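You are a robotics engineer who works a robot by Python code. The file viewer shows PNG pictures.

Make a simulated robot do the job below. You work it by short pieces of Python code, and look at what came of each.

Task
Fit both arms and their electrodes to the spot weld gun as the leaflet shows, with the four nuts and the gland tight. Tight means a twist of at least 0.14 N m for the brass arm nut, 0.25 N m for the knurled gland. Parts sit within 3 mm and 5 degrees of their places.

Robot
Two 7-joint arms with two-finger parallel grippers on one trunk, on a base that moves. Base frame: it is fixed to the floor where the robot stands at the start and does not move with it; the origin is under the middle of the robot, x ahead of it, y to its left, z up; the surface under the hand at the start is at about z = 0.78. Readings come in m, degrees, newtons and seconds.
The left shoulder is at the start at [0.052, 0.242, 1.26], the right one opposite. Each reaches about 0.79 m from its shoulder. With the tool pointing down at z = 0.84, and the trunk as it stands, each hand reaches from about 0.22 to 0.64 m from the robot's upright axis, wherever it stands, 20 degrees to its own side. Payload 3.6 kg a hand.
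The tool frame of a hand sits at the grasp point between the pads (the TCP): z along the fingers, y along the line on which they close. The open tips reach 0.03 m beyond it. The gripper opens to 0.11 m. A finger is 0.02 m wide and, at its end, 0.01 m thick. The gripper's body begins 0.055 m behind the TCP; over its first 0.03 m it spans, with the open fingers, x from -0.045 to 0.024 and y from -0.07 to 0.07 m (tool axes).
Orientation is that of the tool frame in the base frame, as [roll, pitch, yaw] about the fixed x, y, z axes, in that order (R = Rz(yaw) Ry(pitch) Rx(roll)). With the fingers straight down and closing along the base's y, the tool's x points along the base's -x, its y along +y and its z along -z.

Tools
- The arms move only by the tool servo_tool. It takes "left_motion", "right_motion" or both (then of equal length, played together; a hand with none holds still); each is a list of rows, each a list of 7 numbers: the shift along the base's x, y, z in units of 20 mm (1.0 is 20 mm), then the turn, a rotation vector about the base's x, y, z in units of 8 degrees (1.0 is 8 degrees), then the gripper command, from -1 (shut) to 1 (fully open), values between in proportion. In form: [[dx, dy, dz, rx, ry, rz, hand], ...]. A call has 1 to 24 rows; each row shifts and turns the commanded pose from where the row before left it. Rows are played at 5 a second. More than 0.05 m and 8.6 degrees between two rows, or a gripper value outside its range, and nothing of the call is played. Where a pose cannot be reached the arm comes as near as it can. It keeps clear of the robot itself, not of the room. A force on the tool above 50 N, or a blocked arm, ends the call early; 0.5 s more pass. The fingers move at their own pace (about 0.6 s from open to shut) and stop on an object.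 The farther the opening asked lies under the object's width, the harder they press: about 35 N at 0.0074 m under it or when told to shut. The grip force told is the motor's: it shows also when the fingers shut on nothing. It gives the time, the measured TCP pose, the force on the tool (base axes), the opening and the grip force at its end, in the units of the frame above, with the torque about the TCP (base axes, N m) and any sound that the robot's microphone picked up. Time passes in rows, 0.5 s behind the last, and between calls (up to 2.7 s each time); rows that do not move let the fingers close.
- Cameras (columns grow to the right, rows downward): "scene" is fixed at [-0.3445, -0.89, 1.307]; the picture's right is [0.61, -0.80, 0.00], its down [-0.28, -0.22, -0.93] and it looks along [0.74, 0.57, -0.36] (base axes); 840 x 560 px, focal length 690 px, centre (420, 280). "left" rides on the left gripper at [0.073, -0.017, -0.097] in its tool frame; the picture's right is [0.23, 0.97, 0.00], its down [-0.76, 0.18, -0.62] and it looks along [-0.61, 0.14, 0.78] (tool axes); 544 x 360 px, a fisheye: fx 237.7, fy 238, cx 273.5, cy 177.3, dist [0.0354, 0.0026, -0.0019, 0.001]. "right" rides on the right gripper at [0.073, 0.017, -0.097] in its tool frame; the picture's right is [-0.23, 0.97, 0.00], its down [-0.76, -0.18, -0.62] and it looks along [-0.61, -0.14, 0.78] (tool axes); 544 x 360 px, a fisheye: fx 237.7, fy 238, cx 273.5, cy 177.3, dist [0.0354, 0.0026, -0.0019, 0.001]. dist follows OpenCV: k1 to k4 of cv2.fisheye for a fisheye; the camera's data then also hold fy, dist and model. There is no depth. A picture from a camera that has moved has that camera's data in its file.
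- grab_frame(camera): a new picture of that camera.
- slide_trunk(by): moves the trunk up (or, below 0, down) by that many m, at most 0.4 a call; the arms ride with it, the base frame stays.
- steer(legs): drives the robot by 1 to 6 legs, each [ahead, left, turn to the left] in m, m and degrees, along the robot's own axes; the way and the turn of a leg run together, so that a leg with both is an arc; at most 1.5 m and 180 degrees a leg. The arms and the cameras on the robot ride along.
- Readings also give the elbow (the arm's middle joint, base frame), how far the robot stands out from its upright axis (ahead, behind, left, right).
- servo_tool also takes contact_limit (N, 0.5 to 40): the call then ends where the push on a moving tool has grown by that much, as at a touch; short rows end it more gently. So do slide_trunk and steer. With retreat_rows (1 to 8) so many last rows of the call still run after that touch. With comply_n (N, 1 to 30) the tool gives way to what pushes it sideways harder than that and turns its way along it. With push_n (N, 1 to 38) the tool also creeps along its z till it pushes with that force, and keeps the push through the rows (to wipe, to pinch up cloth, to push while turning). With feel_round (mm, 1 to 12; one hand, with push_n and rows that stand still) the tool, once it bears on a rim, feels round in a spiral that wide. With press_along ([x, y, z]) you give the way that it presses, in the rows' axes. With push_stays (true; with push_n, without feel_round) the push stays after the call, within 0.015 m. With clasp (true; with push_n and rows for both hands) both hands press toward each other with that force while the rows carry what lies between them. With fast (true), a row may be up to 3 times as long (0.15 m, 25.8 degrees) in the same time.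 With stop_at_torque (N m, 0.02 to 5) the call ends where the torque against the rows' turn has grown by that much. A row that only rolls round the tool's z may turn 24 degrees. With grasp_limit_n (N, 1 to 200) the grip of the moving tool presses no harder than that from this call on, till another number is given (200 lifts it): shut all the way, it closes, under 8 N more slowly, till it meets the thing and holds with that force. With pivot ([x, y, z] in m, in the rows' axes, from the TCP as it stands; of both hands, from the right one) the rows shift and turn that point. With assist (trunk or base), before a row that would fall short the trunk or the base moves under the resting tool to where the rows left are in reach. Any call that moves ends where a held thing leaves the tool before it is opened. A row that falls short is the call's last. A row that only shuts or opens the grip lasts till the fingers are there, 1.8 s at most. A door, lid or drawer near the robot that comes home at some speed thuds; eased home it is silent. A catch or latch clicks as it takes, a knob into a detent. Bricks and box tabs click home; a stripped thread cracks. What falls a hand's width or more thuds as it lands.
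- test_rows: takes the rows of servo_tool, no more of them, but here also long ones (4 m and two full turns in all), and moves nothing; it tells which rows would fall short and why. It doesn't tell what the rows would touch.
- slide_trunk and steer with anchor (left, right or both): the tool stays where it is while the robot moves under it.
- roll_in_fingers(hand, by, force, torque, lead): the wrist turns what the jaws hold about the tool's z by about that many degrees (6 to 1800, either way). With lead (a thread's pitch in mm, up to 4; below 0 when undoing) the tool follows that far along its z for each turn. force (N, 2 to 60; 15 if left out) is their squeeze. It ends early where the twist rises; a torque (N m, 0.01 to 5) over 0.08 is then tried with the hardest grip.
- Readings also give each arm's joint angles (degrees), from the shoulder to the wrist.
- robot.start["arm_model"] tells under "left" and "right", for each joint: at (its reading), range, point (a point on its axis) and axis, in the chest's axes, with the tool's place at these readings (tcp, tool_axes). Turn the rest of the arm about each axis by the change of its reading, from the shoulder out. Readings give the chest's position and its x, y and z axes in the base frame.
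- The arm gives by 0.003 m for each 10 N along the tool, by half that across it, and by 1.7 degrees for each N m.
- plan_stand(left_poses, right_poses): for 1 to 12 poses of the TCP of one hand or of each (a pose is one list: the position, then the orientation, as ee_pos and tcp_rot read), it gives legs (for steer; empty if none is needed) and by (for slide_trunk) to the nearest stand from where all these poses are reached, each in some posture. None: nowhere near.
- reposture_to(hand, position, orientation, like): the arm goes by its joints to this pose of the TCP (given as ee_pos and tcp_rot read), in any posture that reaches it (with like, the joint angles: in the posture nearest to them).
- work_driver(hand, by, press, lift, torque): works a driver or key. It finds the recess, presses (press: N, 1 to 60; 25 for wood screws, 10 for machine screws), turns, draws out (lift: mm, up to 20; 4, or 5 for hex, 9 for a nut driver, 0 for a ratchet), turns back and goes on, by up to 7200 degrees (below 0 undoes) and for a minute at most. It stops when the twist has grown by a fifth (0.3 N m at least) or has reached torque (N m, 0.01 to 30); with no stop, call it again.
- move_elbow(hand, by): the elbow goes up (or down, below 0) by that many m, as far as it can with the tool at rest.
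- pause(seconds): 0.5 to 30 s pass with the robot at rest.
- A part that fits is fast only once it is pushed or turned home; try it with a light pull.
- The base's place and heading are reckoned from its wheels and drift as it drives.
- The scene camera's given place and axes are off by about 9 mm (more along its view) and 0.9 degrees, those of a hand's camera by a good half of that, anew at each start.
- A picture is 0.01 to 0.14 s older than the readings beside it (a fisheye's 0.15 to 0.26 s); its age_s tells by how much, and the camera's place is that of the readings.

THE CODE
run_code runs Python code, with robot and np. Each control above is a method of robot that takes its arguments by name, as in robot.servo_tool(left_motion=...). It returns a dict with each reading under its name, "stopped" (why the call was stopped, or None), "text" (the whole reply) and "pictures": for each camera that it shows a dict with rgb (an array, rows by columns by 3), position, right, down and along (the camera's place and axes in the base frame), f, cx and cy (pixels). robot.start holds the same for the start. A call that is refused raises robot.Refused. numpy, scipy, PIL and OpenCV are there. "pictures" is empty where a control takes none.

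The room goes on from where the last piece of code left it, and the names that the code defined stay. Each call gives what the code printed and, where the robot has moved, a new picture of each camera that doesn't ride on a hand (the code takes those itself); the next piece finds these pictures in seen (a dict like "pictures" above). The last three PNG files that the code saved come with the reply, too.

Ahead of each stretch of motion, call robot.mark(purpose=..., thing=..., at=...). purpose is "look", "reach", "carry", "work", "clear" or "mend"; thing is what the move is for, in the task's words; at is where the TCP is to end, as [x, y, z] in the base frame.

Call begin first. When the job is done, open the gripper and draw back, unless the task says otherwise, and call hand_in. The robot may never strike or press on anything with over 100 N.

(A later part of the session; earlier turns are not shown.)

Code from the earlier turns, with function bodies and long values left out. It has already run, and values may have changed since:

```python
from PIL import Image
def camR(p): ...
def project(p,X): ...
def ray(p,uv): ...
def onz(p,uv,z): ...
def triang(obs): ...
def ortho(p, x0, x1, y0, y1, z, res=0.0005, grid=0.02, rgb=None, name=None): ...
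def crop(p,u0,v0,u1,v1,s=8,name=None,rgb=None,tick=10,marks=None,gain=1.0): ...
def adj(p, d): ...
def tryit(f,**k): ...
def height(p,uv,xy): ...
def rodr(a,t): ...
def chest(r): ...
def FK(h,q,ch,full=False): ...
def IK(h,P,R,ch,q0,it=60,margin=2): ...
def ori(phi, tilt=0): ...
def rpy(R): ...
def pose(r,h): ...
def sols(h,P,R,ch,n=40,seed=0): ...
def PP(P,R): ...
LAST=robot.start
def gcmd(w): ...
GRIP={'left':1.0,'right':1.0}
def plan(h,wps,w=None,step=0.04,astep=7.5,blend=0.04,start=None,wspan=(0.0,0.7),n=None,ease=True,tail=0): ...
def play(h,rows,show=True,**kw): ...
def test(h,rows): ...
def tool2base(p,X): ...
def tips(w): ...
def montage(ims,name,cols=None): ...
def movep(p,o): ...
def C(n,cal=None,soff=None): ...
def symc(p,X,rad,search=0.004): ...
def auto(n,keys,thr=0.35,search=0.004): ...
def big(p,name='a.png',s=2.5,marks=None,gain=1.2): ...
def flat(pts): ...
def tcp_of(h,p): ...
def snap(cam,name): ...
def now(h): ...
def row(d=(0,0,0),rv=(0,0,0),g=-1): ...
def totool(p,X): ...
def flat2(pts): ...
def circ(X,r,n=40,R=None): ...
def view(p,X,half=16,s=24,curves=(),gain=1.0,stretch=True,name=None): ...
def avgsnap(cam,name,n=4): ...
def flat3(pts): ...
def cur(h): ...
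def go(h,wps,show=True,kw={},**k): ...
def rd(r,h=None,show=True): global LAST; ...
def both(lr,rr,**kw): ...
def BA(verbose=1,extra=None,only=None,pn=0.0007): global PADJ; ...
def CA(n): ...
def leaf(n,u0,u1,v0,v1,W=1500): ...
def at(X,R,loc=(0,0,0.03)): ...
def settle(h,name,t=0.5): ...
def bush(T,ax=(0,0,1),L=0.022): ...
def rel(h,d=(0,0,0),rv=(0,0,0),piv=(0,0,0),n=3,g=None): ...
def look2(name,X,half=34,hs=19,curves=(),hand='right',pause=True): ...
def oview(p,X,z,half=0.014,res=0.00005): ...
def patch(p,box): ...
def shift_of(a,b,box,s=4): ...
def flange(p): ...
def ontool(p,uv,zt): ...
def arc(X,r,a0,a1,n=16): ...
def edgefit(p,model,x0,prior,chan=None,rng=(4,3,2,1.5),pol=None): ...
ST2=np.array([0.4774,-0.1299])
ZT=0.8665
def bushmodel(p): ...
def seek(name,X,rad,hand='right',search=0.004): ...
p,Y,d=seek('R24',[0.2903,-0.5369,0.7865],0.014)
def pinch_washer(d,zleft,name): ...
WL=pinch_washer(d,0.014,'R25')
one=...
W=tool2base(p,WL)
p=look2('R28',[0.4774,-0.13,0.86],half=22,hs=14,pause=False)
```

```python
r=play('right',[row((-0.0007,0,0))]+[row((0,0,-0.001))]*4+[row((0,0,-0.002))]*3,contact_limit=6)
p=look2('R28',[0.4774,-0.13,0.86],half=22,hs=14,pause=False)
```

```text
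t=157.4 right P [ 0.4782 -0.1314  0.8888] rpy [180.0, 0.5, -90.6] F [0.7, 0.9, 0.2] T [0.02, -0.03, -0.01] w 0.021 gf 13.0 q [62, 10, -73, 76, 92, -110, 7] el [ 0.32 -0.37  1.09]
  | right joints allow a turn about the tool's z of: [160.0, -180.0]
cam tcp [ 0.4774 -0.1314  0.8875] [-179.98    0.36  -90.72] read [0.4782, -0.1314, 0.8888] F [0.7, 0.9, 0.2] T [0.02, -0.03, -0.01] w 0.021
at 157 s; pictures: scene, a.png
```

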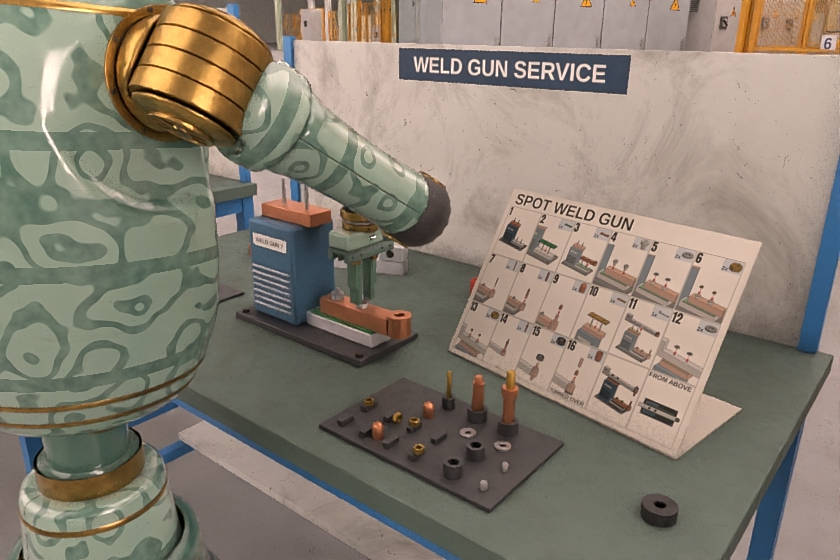

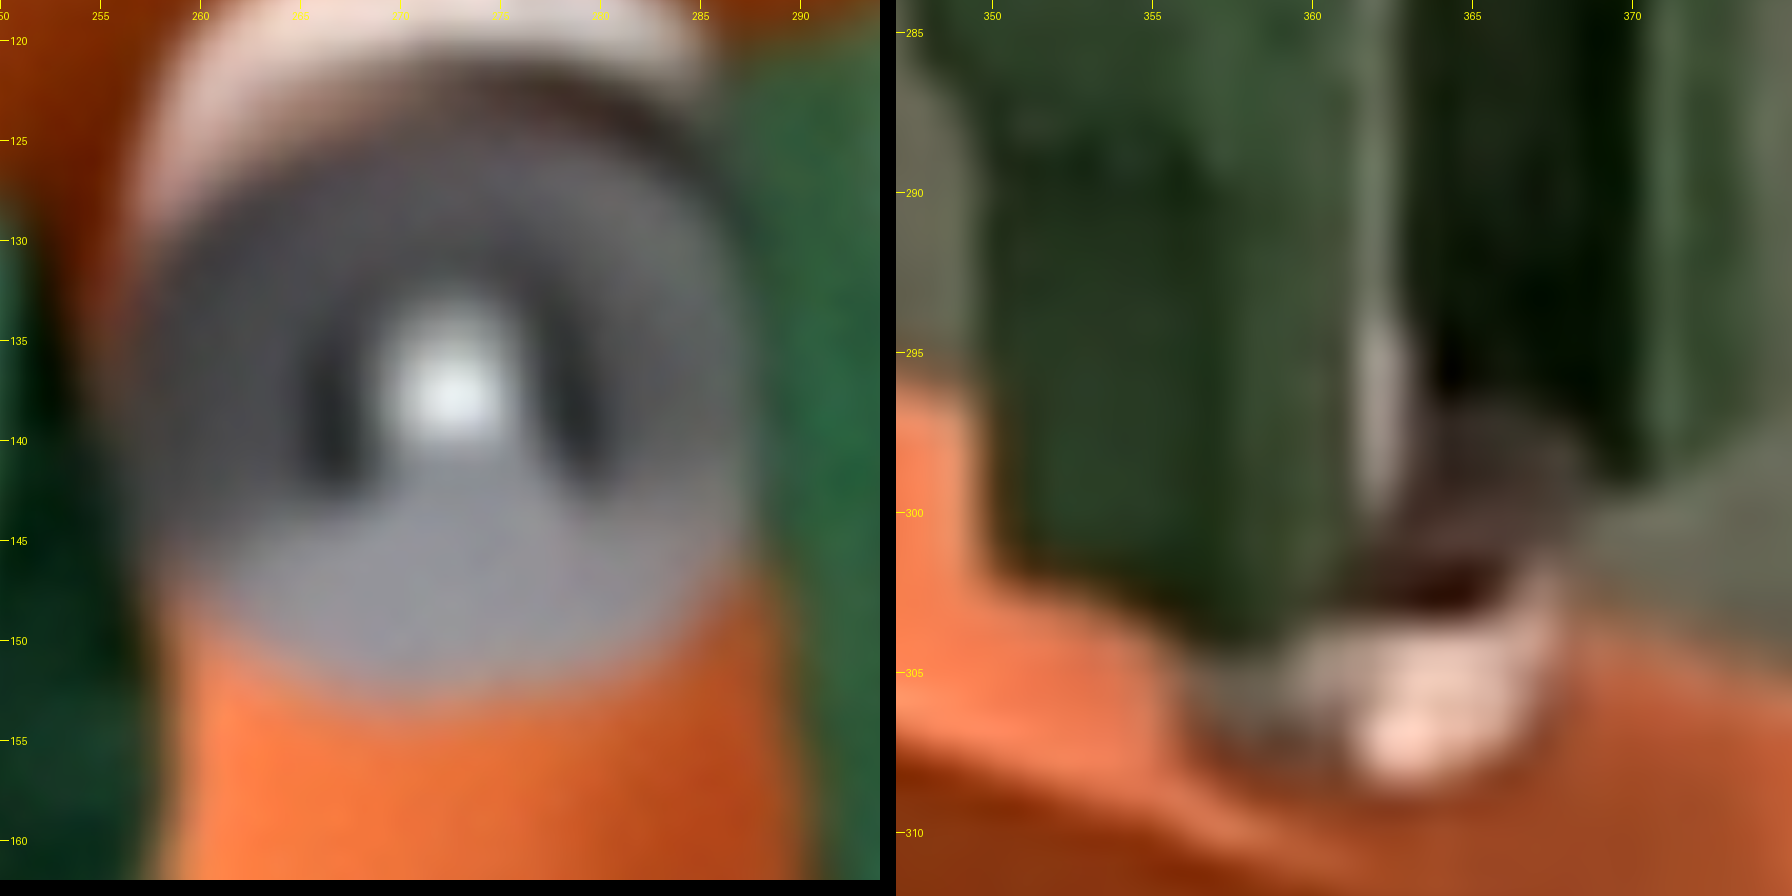

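```python
r=play('right',[row((0,0,-0.0015)),row((0,0,-0.001))],show=False)
robot.mark(purpose='clear',thing='second washer',at=[0.478,-0.135,0.92])
r=play('right',[row(g=gcmd(0.026)),row(g=gcmd(0.03)),row(g=gcmd(0.03))],show=False)
avgsnap('right','R29')
def nview(n,X,z,half=0.02,res=0.0001):
    im=ortho(C(n),X[0]-half,X[0]+half,X[1]-half,X[1]+half,z,res=res,grid=0.005)
    a=np.array(im).astype(float); return Image.fromarray(np.clip(a/np.percentile(a[60:-30,60:-30],99.5)*250,0,255).astype(np.uint8))
ims=[nview('R18',(0.31,-0.383),0.798),nview('R18',(0.31,-0.298),0.798),nview('R18',(0.31,-0.356),0.797),nview('R24',(0.262,-0.428),0.798),
nview('R19',(0.31,-0.383),0.798),nview('R19',(0.31,-0.298),0.798),nview('R19',(0.31,-0.356),0.797),nview('R25',(0.262,-0.428),0.798)]
montage(ims,'a.png',4)
view(C('R29'),[0.4774,-0.13,0.856],half=30,s=12,name='b.png')
```

```text
at 160 s; pictures: scene, a.png, b.png
```

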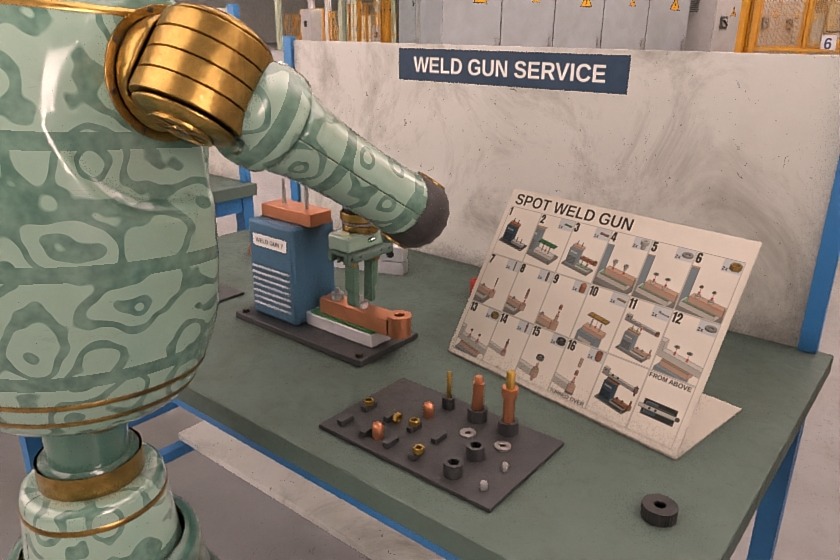

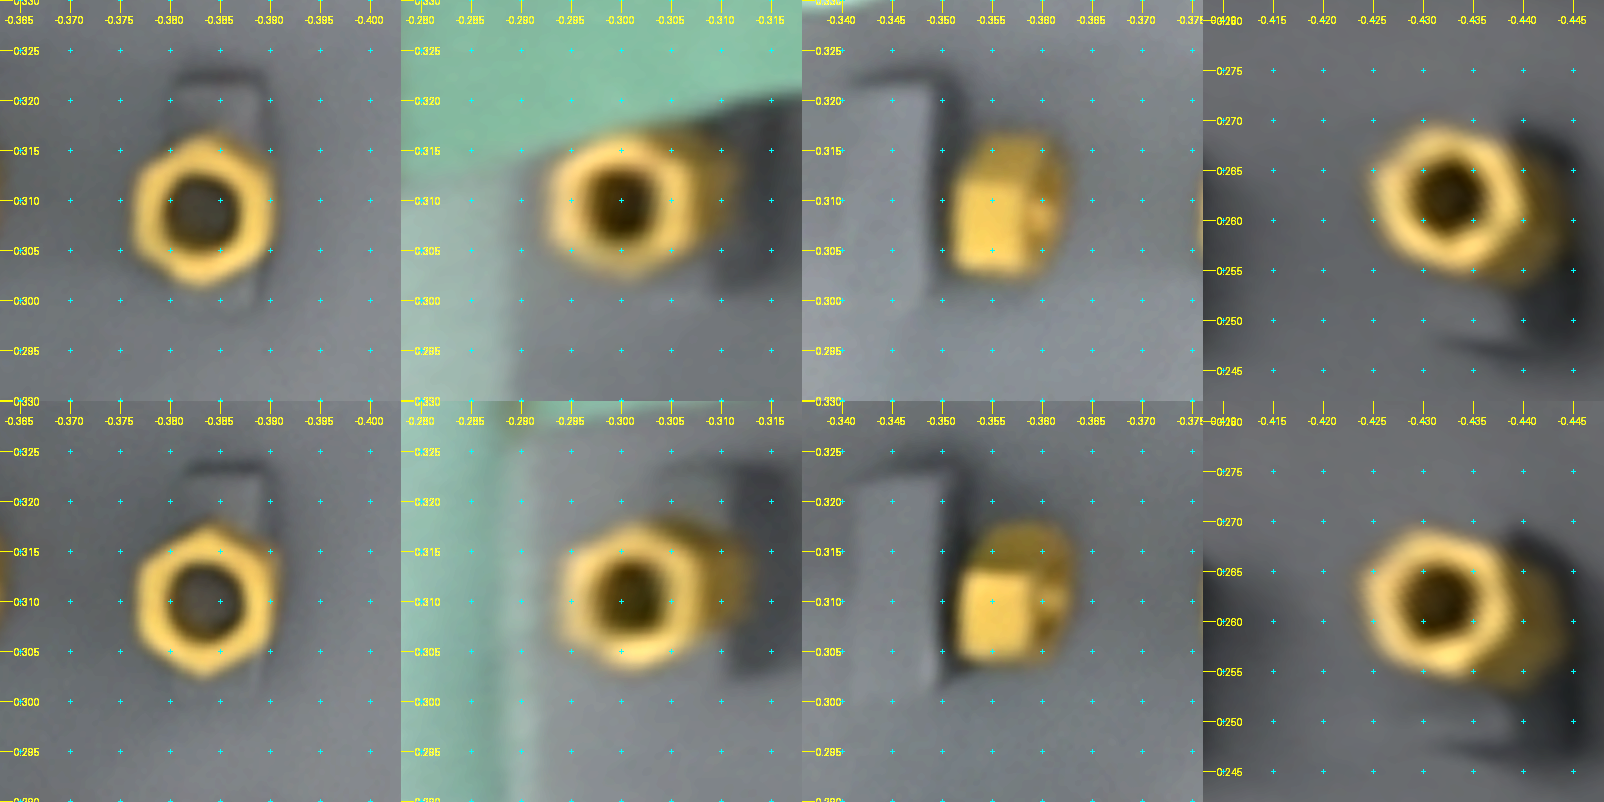

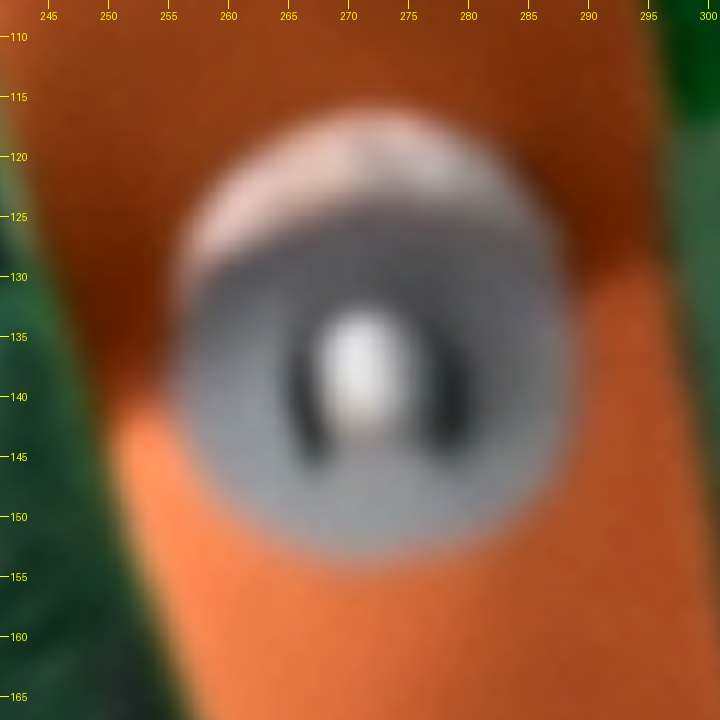

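```python
robot.mark(purpose='reach',thing='first brass arm nut',at=[0.3105,-0.300,0.8225])
G=np.array([0.3105,-0.3000,0.8225]); Rn=ori(1)
wps=[([0.478,-0.132,0.92],None),([0.42,-0.21,0.93],ori(300)),(G+[0,0,0.075],Rn),(G+[0,0,0.014],None)]
rows=plan('right',wps,start=cur('right'),w=0.023,wspan=(0.3,0.8),step=0.035,blend=0.035,tail=1); test('right',rows)
r=play('right',rows)
p,Y,d=seek('R30',[0.3105,-0.300,0.7975],0.0065)
montage([nview('R30',(0.31,-0.299),0.7975,0.015,0.00005),crop(p,190,60,350,210,4)],'a.png')
avgsnap('scene','S9'); crop(C('S9'),290,230,470,430,5,'b.png')
```

```text
TEST 18 every row is in reach
t=163.5 right P [ 0.3112 -0.302   0.8369] rpy [179.9, -0.1, 1.3] F [0.8, 0.3, -0.6] T [0.01, 0.05, 0.0] w 0.0229 gf 0.1 q [36, 48, -69, 121, 78, -105, -81] el [ 0.18 -0.56  1.06]
  | right joints allow a turn about the tool's z of: [260.0, -90.0]
cam tcp [ 0.3097 -0.3018  0.835 ] [179.9  -0.2   1.3] read [0.3112, -0.302, 0.8371] part [ 0.3088 -0.2995  0.7975] q 0.06 d [-0.0009  0.0023 -0.0375]
at 164 s; pictures: scene, a.png, b.png
```

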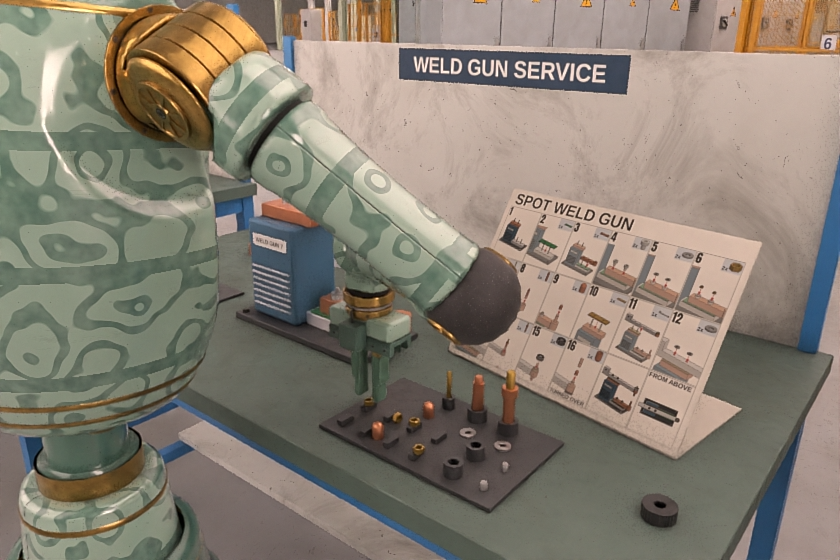

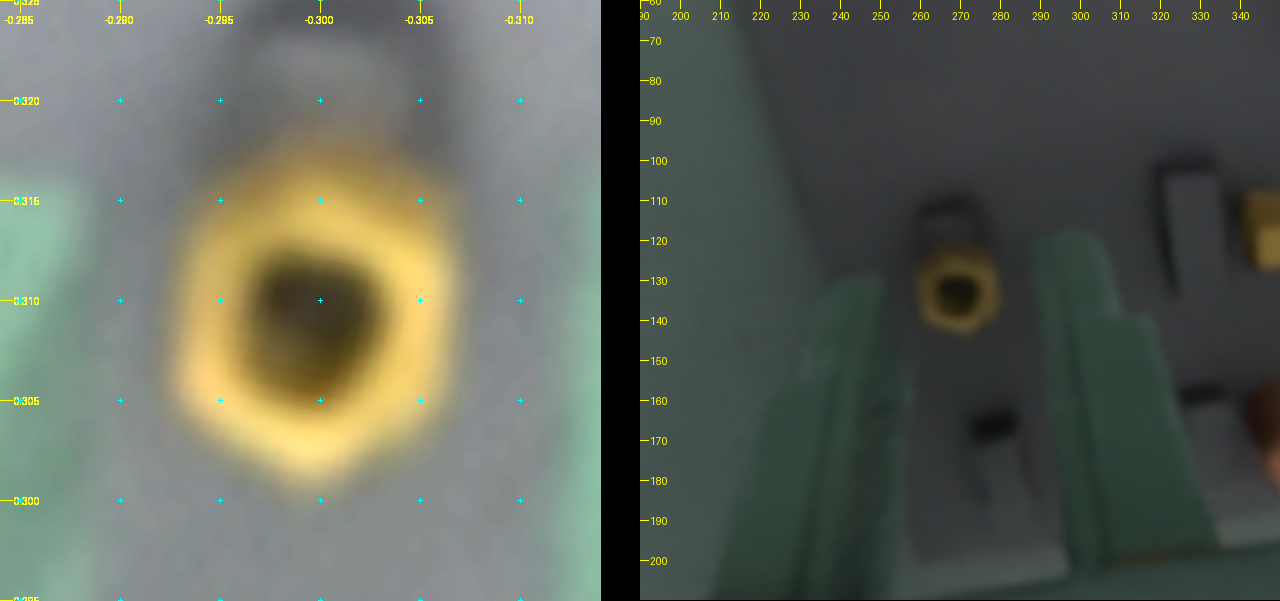

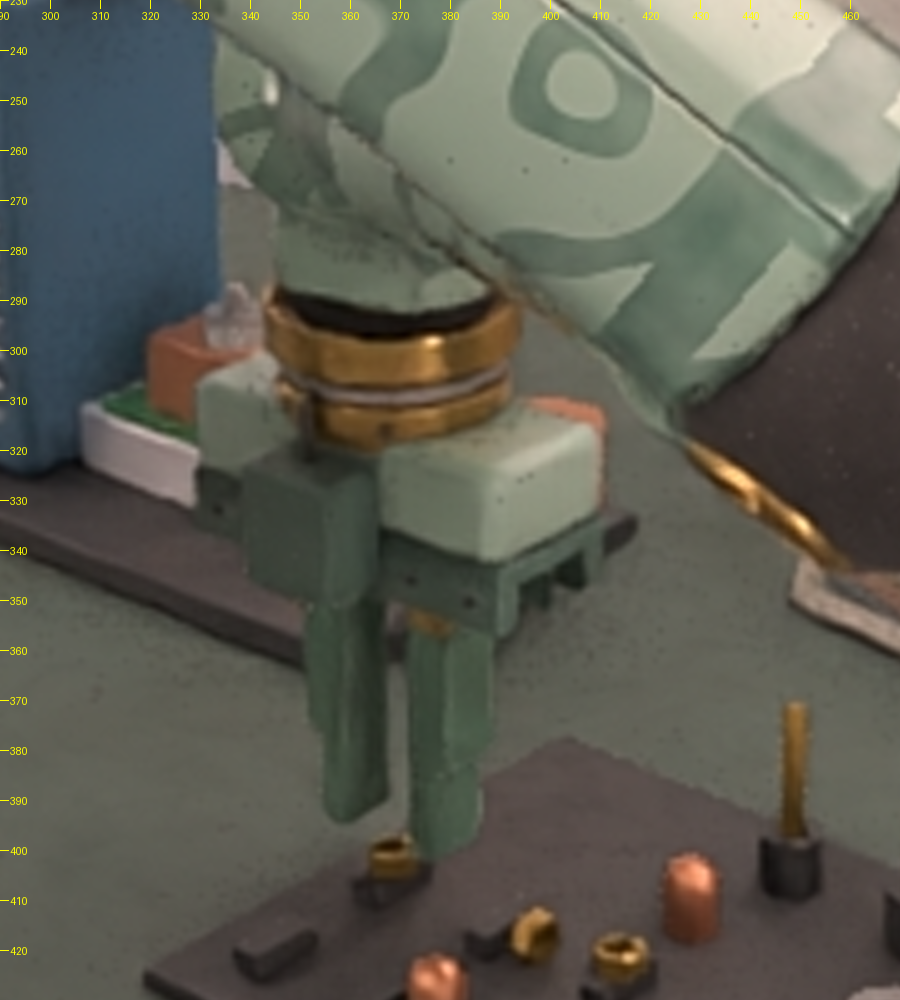

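```python
g=GRIP['right']
r=play('right',[row((-0.0005,0.0018,-0.004),g=g),row((-0.0002,0.0005,-0.005),g=g),row((0,0,-0.004),g=g),row(g=g),row(g=gcmd(0.017)),row(g=-1),row(g=-1),row(g=-1)],grasp_limit_n=25)
avgsnap('right','R31'); p=C('R31'); print(p['tcp'][0].round(4))
uv,f,Y=symc(p,tool2base(p,[0,0,0.025]),0.0058); NL=totool(p,Y); print(uv,f,NL.round(4))
def hexa(X,R,af=0.013,rot=0):
    a=np.radians(np.arange(7)*60+rot); r=af/2/np.cos(np.pi/6); return np.asarray(X)+np.stack([r*np.cos(a),r*np.sin(a),0*a],1)@R.T
def nutcurves(p,NL,Rl=np.eye(3)):
    X=tool2base(p,NL); R=p['tcp'][1]@Rl; return [hexa(X,R),hexa(X+R[:,2]*0.0065,R),circ(X,0.004,R=R)]
view(p,Y,half=22,s=20,curves=nutcurves(p,NL),name='a.png')
```

```text
t=166.3 right P [ 0.3096 -0.2996  0.8248] rpy [179.9, 0.0, 1.3] F [0.8, -0.3, 0.1] T [0.03, -0.02, -0.02] w 0.0123 gf 19.8 q [35, 46, -69, 119, 76, -104, -82] el [ 0.18 -0.55  1.06]
  | right joints allow a turn about the tool's z of: [290.0, -90.0]
[ 0.3097 -0.2994  0.8246]
[272.24576367 141.33152841] 0.06029655784368515 [-0.0003 -0.0002  0.025 ]
at 166 s; pictures: scene, a.png
```

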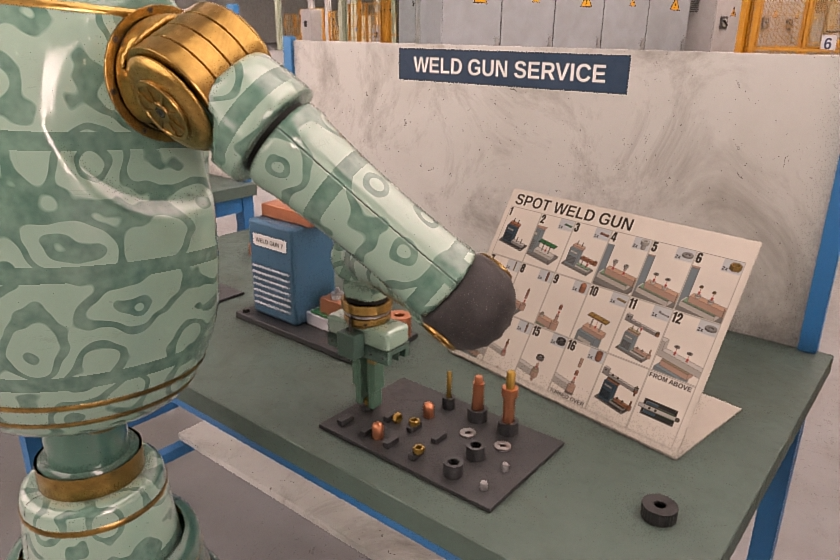

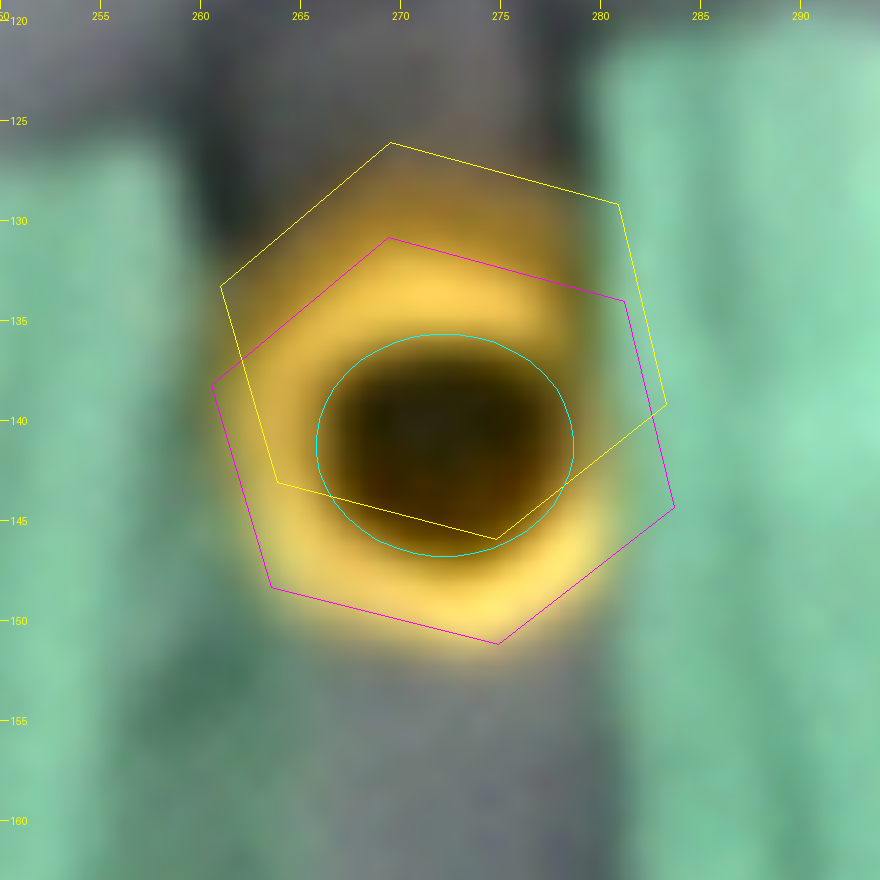

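```python
NL=ontool(p,(272.2,141.4),0.0262); print(NL)
robot.mark(purpose='carry',thing='first brass arm nut',at=[0.478,-0.130,0.899])
G=at([0.4776,-0.1303,0.8775],Rn,NL); P0,_=cur('right')
r=go('right',[(P0+[0,0,0.085],None),(G+[-0.02,-0.025,0.025],Rn),(G,None)],step=0.035,blend=0.035,tail=2)
p=settle('right','R32'); W=tool2base(p,NL)
dz=(p['tcp'][0][2]-LAST['right_ee_pos'][2]+0.0013)/2
m=one(p,ST2,0.8455); x,e=edgefit(p,m,[0,0,dz,0.011],[0.003,0.003,0.0001,0.0002]); s=np.r_[ST2,ZT]+x[:3]; print(x.round(4),e,'d',(s-W).round(4))
p=look2('R32',[0.4774,-0.13,0.864],half=30,hs=14,curves=m(x)+[circ(s,0.003),circ(s-[0,0,0.011],0.011)]+nutcurves(p,NL),pause=False)
```

```text
[-0.00102495 -0.00036566  0.0262    ]
t=169.3 right P [ 0.479  -0.1277  0.9039] rpy [180.0, 0.0, 1.3] F [-0.4, 0.1, 0.7] T [0.01, 0.01, -0.01] w 0.0123 gf 19.5 q [60, 9, -68, 78, 92, -117, -82] el [ 0.31 -0.36  1.09]
  | right joints allow a turn about the tool's z of: [250.0, -90.0]
[-0.0008 -0.0003 -0.0004  0.011 ] 0.55 d [ 0.0005 -0.0027 -0.0093]
cam tcp [ 0.4771 -0.1278  0.9017] [-179.96   -0.12    1.11] read [0.4789, -0.1277, 0.9037] F [0.1, 0.2, 0.1] T [0.01, 0.02, 0.0] w 0.0123
at 170 s; pictures: scene, a.png
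```

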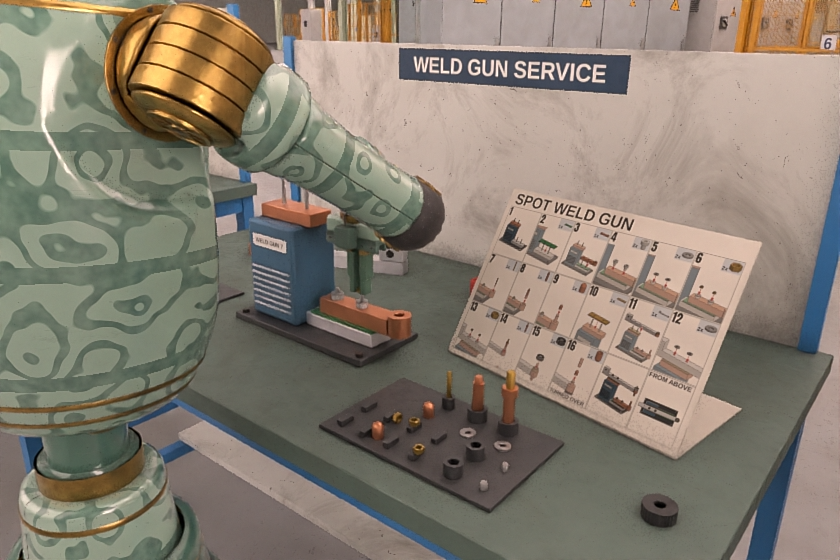

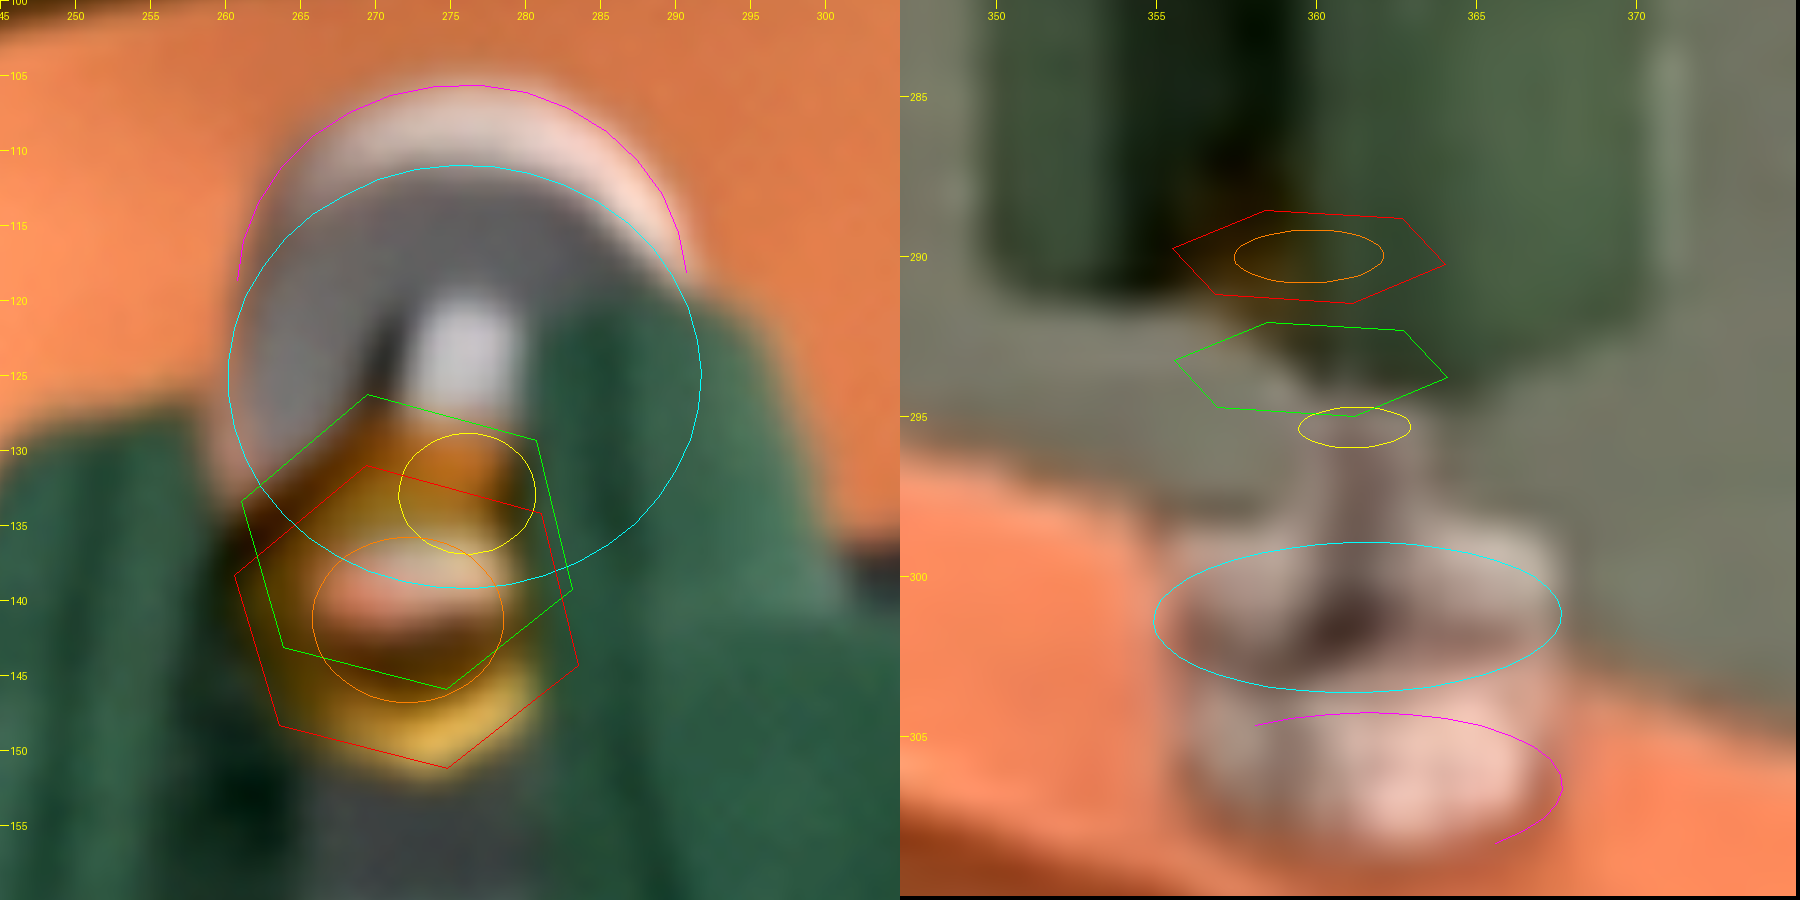

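```python
r=play('right',[row((0,-0.0015,-0.0005)),row((0,-0.001,-0.0005)),row()]+[row((0,0,-0.001))]*9,contact_limit=3)
def chk(name,sxy,zb,zt,L,Rl=np.eye(3),pause=True):
    p=settle('right',name) if pause else (avgsnap('right',name) and C(name)); W=tool2base(p,L)
    dz=(p['tcp'][0][2]-LAST['right_ee_pos'][2]+0.0013)/2
    m=one(p,sxy,zb); x,e=edgefit(p,m,[0,0,dz,0.011],[0.003,0.003,0.0001,0.0002]); s=np.r_[sxy,zt]+x[:3]; print(x.round(4),e,'d',(s-W).round(4))
    return look2(name,np.r_[sxy,zt-0.003],half=28,hs=14,curves=m(x)+[circ(s,0.003)]+nutcurves(p,L,Rl),pause=False)
p=chk('R33',ST2,0.8455,ZT,NL)
```

```text
t=172.1 right P [ 0.4808 -0.1314  0.8992] rpy [-179.9, 0.0, 1.1] F [0.1, -0.2, 0.4] T [0.0, -0.03, 0.0] w 0.0123 gf 19.6 q [60, 9, -68, 77, 91, -116, -83] el [ 0.31 -0.37  1.08]
  | right joints allow a turn about the tool's z of: [250.0, -80.0]
  | stopped in row 9 (right hand): the force on the tool changed by as much as was asked; the commanded pose now lies on the row's line, as far along as the tool got
[-0.0006 -0.0014 -0.0002  0.011 ] 0.21 d [-0.0006  0.001  -0.0048]
cam tcp [ 0.4783 -0.1327  0.8973] [-179.95   -0.18    1.29] read [0.4804, -0.1318, 0.899] F [0.1, 1.1, 0.1] T [0.0, -0.01, 0.0] w 0.0123
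at 173 s; pictures: scene, a.png
```

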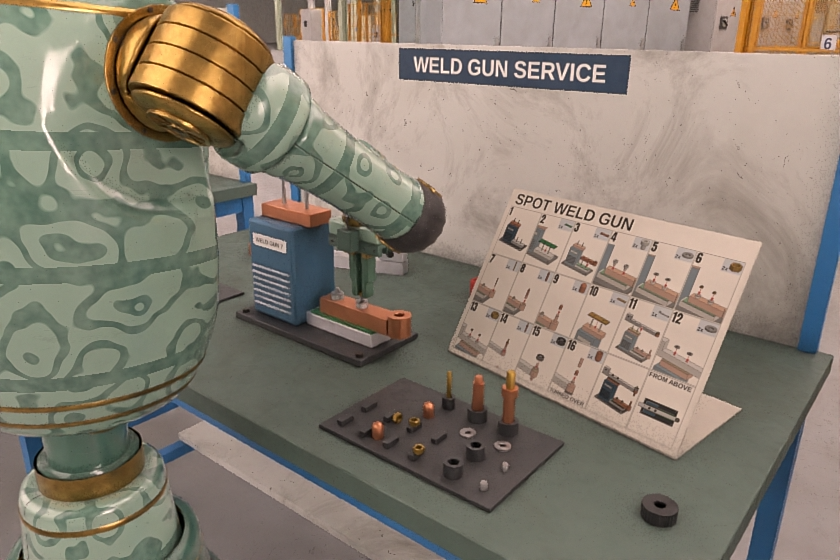

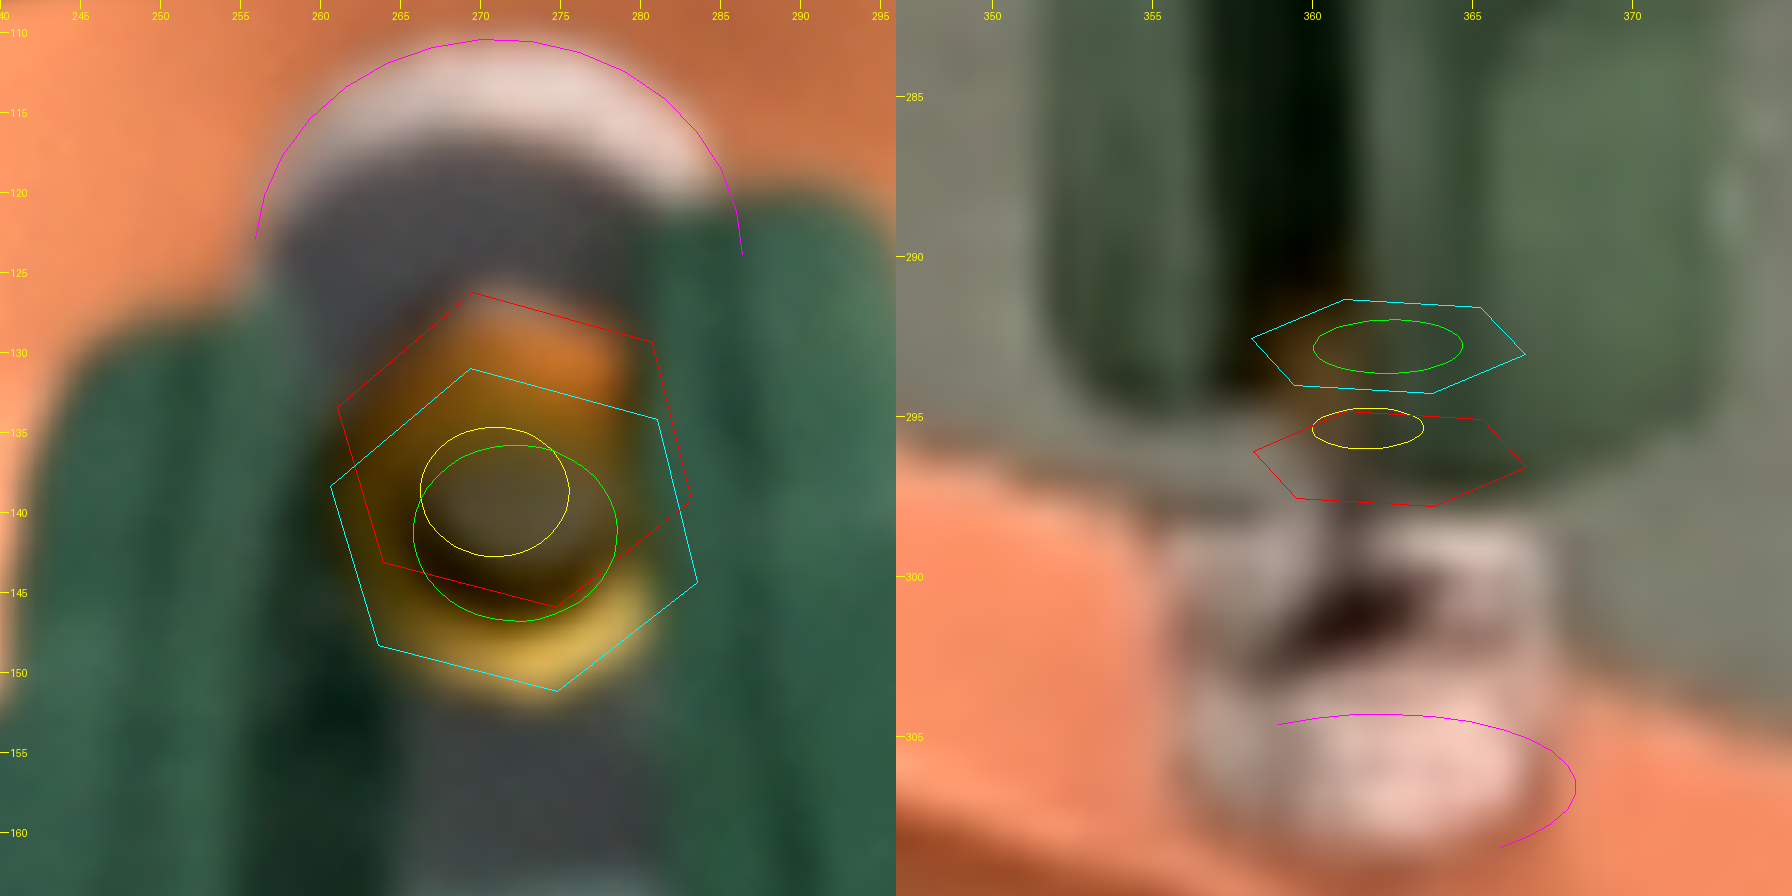

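```python
robot.mark(purpose='work',thing='first brass arm nut',at=[0.478,-0.130,0.888])
piv=(p['tcp'][1]@NL).tolist(); print(piv)
angs=[8,14]+[17]*8+[14,8]
rows=[row(rv=(0,0,-a)) for a in angs]
try:
    r=play('right',rows,push_n=4,pivot=[piv[0],piv[1],piv[2]],stop_at_torque=0.15)
except robot.Refused as e: print(e)
p=chk('R34',ST2,0.8455,ZT,NL)
```

```text
[-0.0009509227434362214, 0.0003679280508973408, -0.02620275962979481]
t=175.6 right P [ 0.4786 -0.1304  0.8939] rpy [-179.7, 0.2, -179.1] F [1.3, 1.6, 4.1] T [0.01, -0.05, 0.03] w 0.0123 gf 20.1 q [61, 10, -71, 77, 91, -113, 97] el [ 0.32 -0.37  1.09]
  | right joints allow a turn about the tool's z of: [70.0, -260.0]
[ 0.0005 -0.0018 -0.0008  0.011 ] 0.31 d [0.0003 0.0008 0.0009]
cam tcp [ 0.4766 -0.132   0.891 ] [-179.67    0.08 -179.25] read [0.4786, -0.1304, 0.8939] F [0.8, 0.3, 2.4] T [0.04, 0.02, 0.0] w 0.0123
at 176 s; pictures: scene, a.png
```

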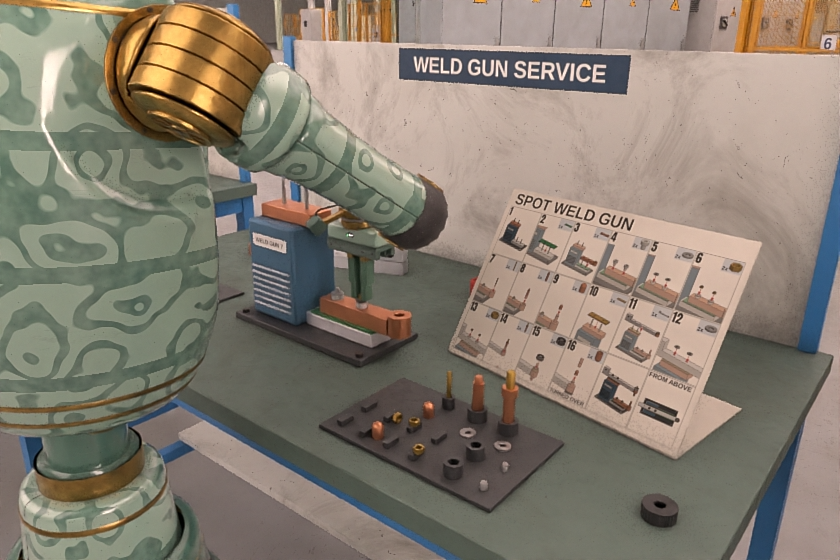

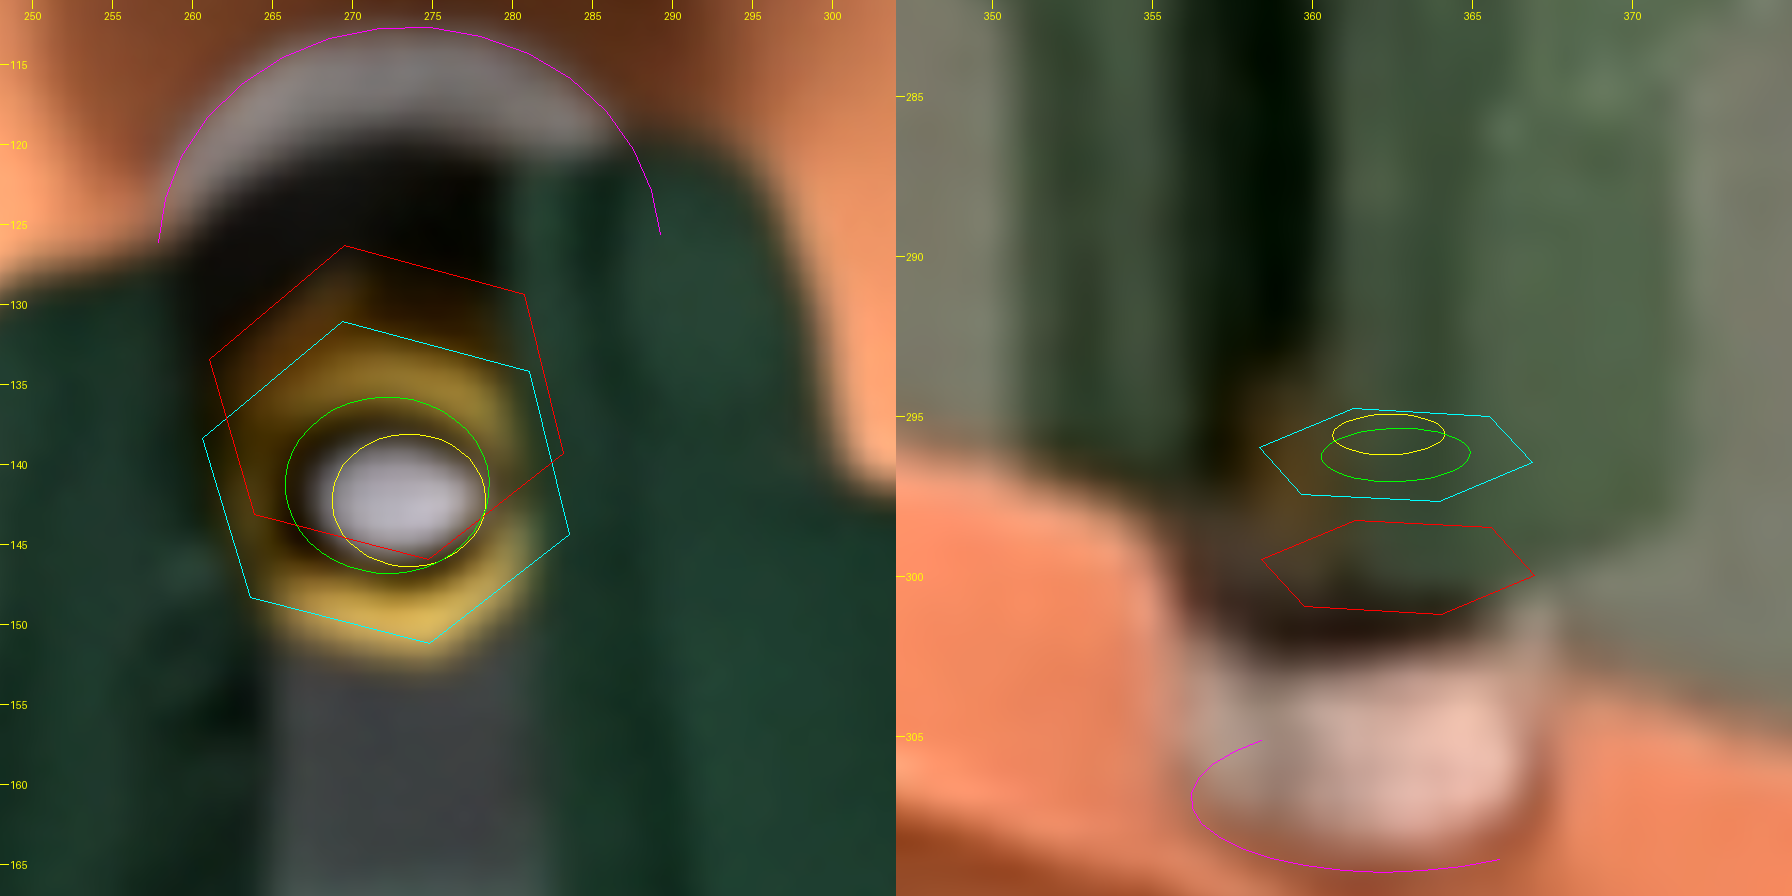

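```python
go_=gcmd(0.021)
piv=(p['tcp'][1]@NL); 
rows=[row(g=go_),row((-0.0003,0,0.0005),g=go_)]+[row(rv=(0,0,a),g=go_) for a in (10,20,20,20,20,20,10)]
r=play('right',rows)
p=avgsnap('right','R35'); p=C('R35')
view(p,np.r_[ST2,0.864],half=28,s=16,curves=nutcurves(p,np.array([0,-0.0003,0.026])),name='a.png'); print(p['tcp'][0])
```

```text
t=178.7 right P [ 0.4783 -0.1308  0.8923] rpy [-179.9, -0.1, -58.7] F [-0.1, -0.5, -0.6] T [-0.01, 0.02, -0.04] w 0.0214 gf 0.1 q [61, 10, -71, 77, 91, -113, -24] el [ 0.32 -0.37  1.09]
  | right joints allow a turn about the tool's z of: [190.0, -140.0]
[ 0.47824545 -0.13167962  0.89042193]
at 179 s; pictures: scene, a.png
```

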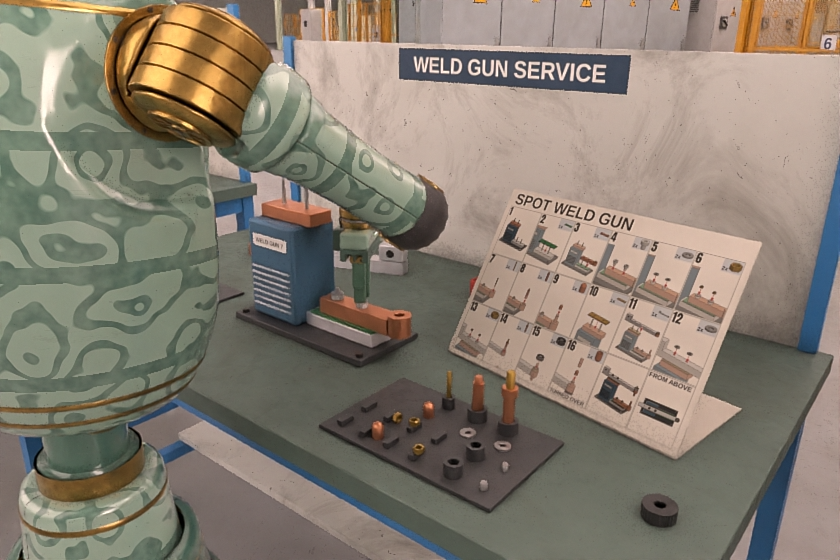

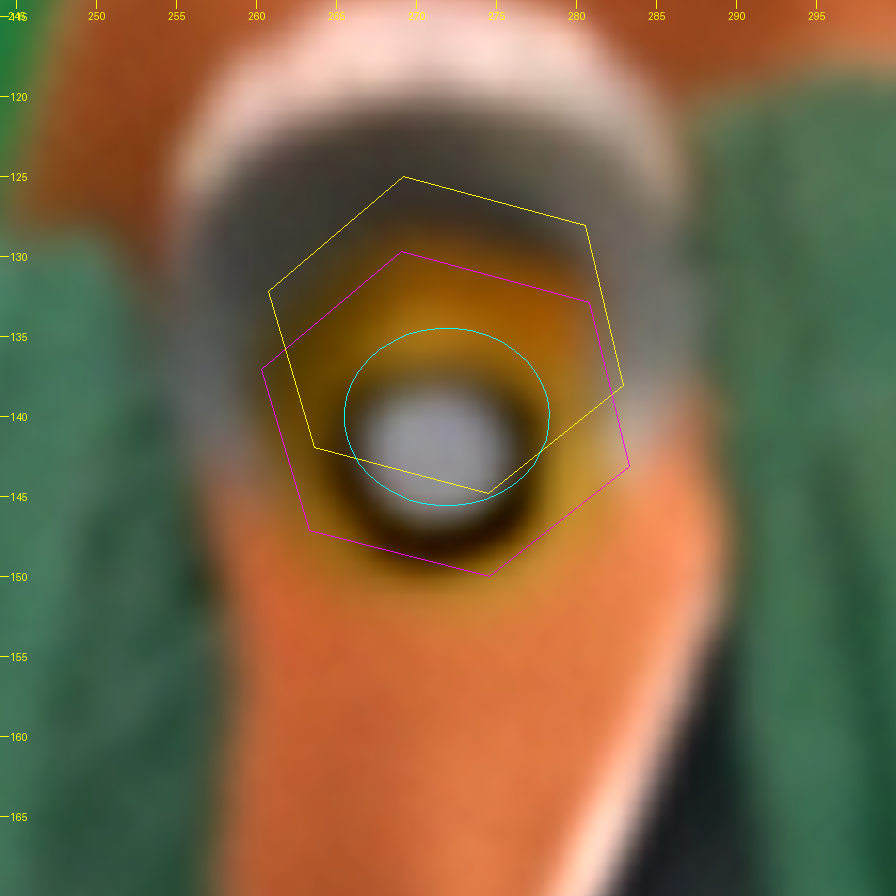

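```python
r=rd(robot.roll_in_fingers(hand='right',by=120,force=15,torque=0.2,lead=1.25),'right')
GRIP['right']=gcmd(r['right_grip_width'])
p=avgsnap('right','R36'); p=C('R36')
view(p,np.r_[ST2,0.864],half=28,s=16,curves=nutcurves(p,np.array([0,-0.0003,0.024])),name='a.png'); print(p['tcp'][0])
```

```text
t=185.9 right P [ 0.4792 -0.1301  0.8914] rpy [179.8, 0.2, -179.0] F [0.0, 0.4, 0.7] T [0.01, 0.0, -0.01] w 0.0215 gf 0.0 q [64, 11, -77, 77, 93, -108, 96] el [ 0.32 -0.37  1.1 ]
  | fingers rolled: 120.0
  | strokes: 2
[ 0.47760577 -0.13099127  0.89014999]
at 186 s; pictures: scene, a.png
```

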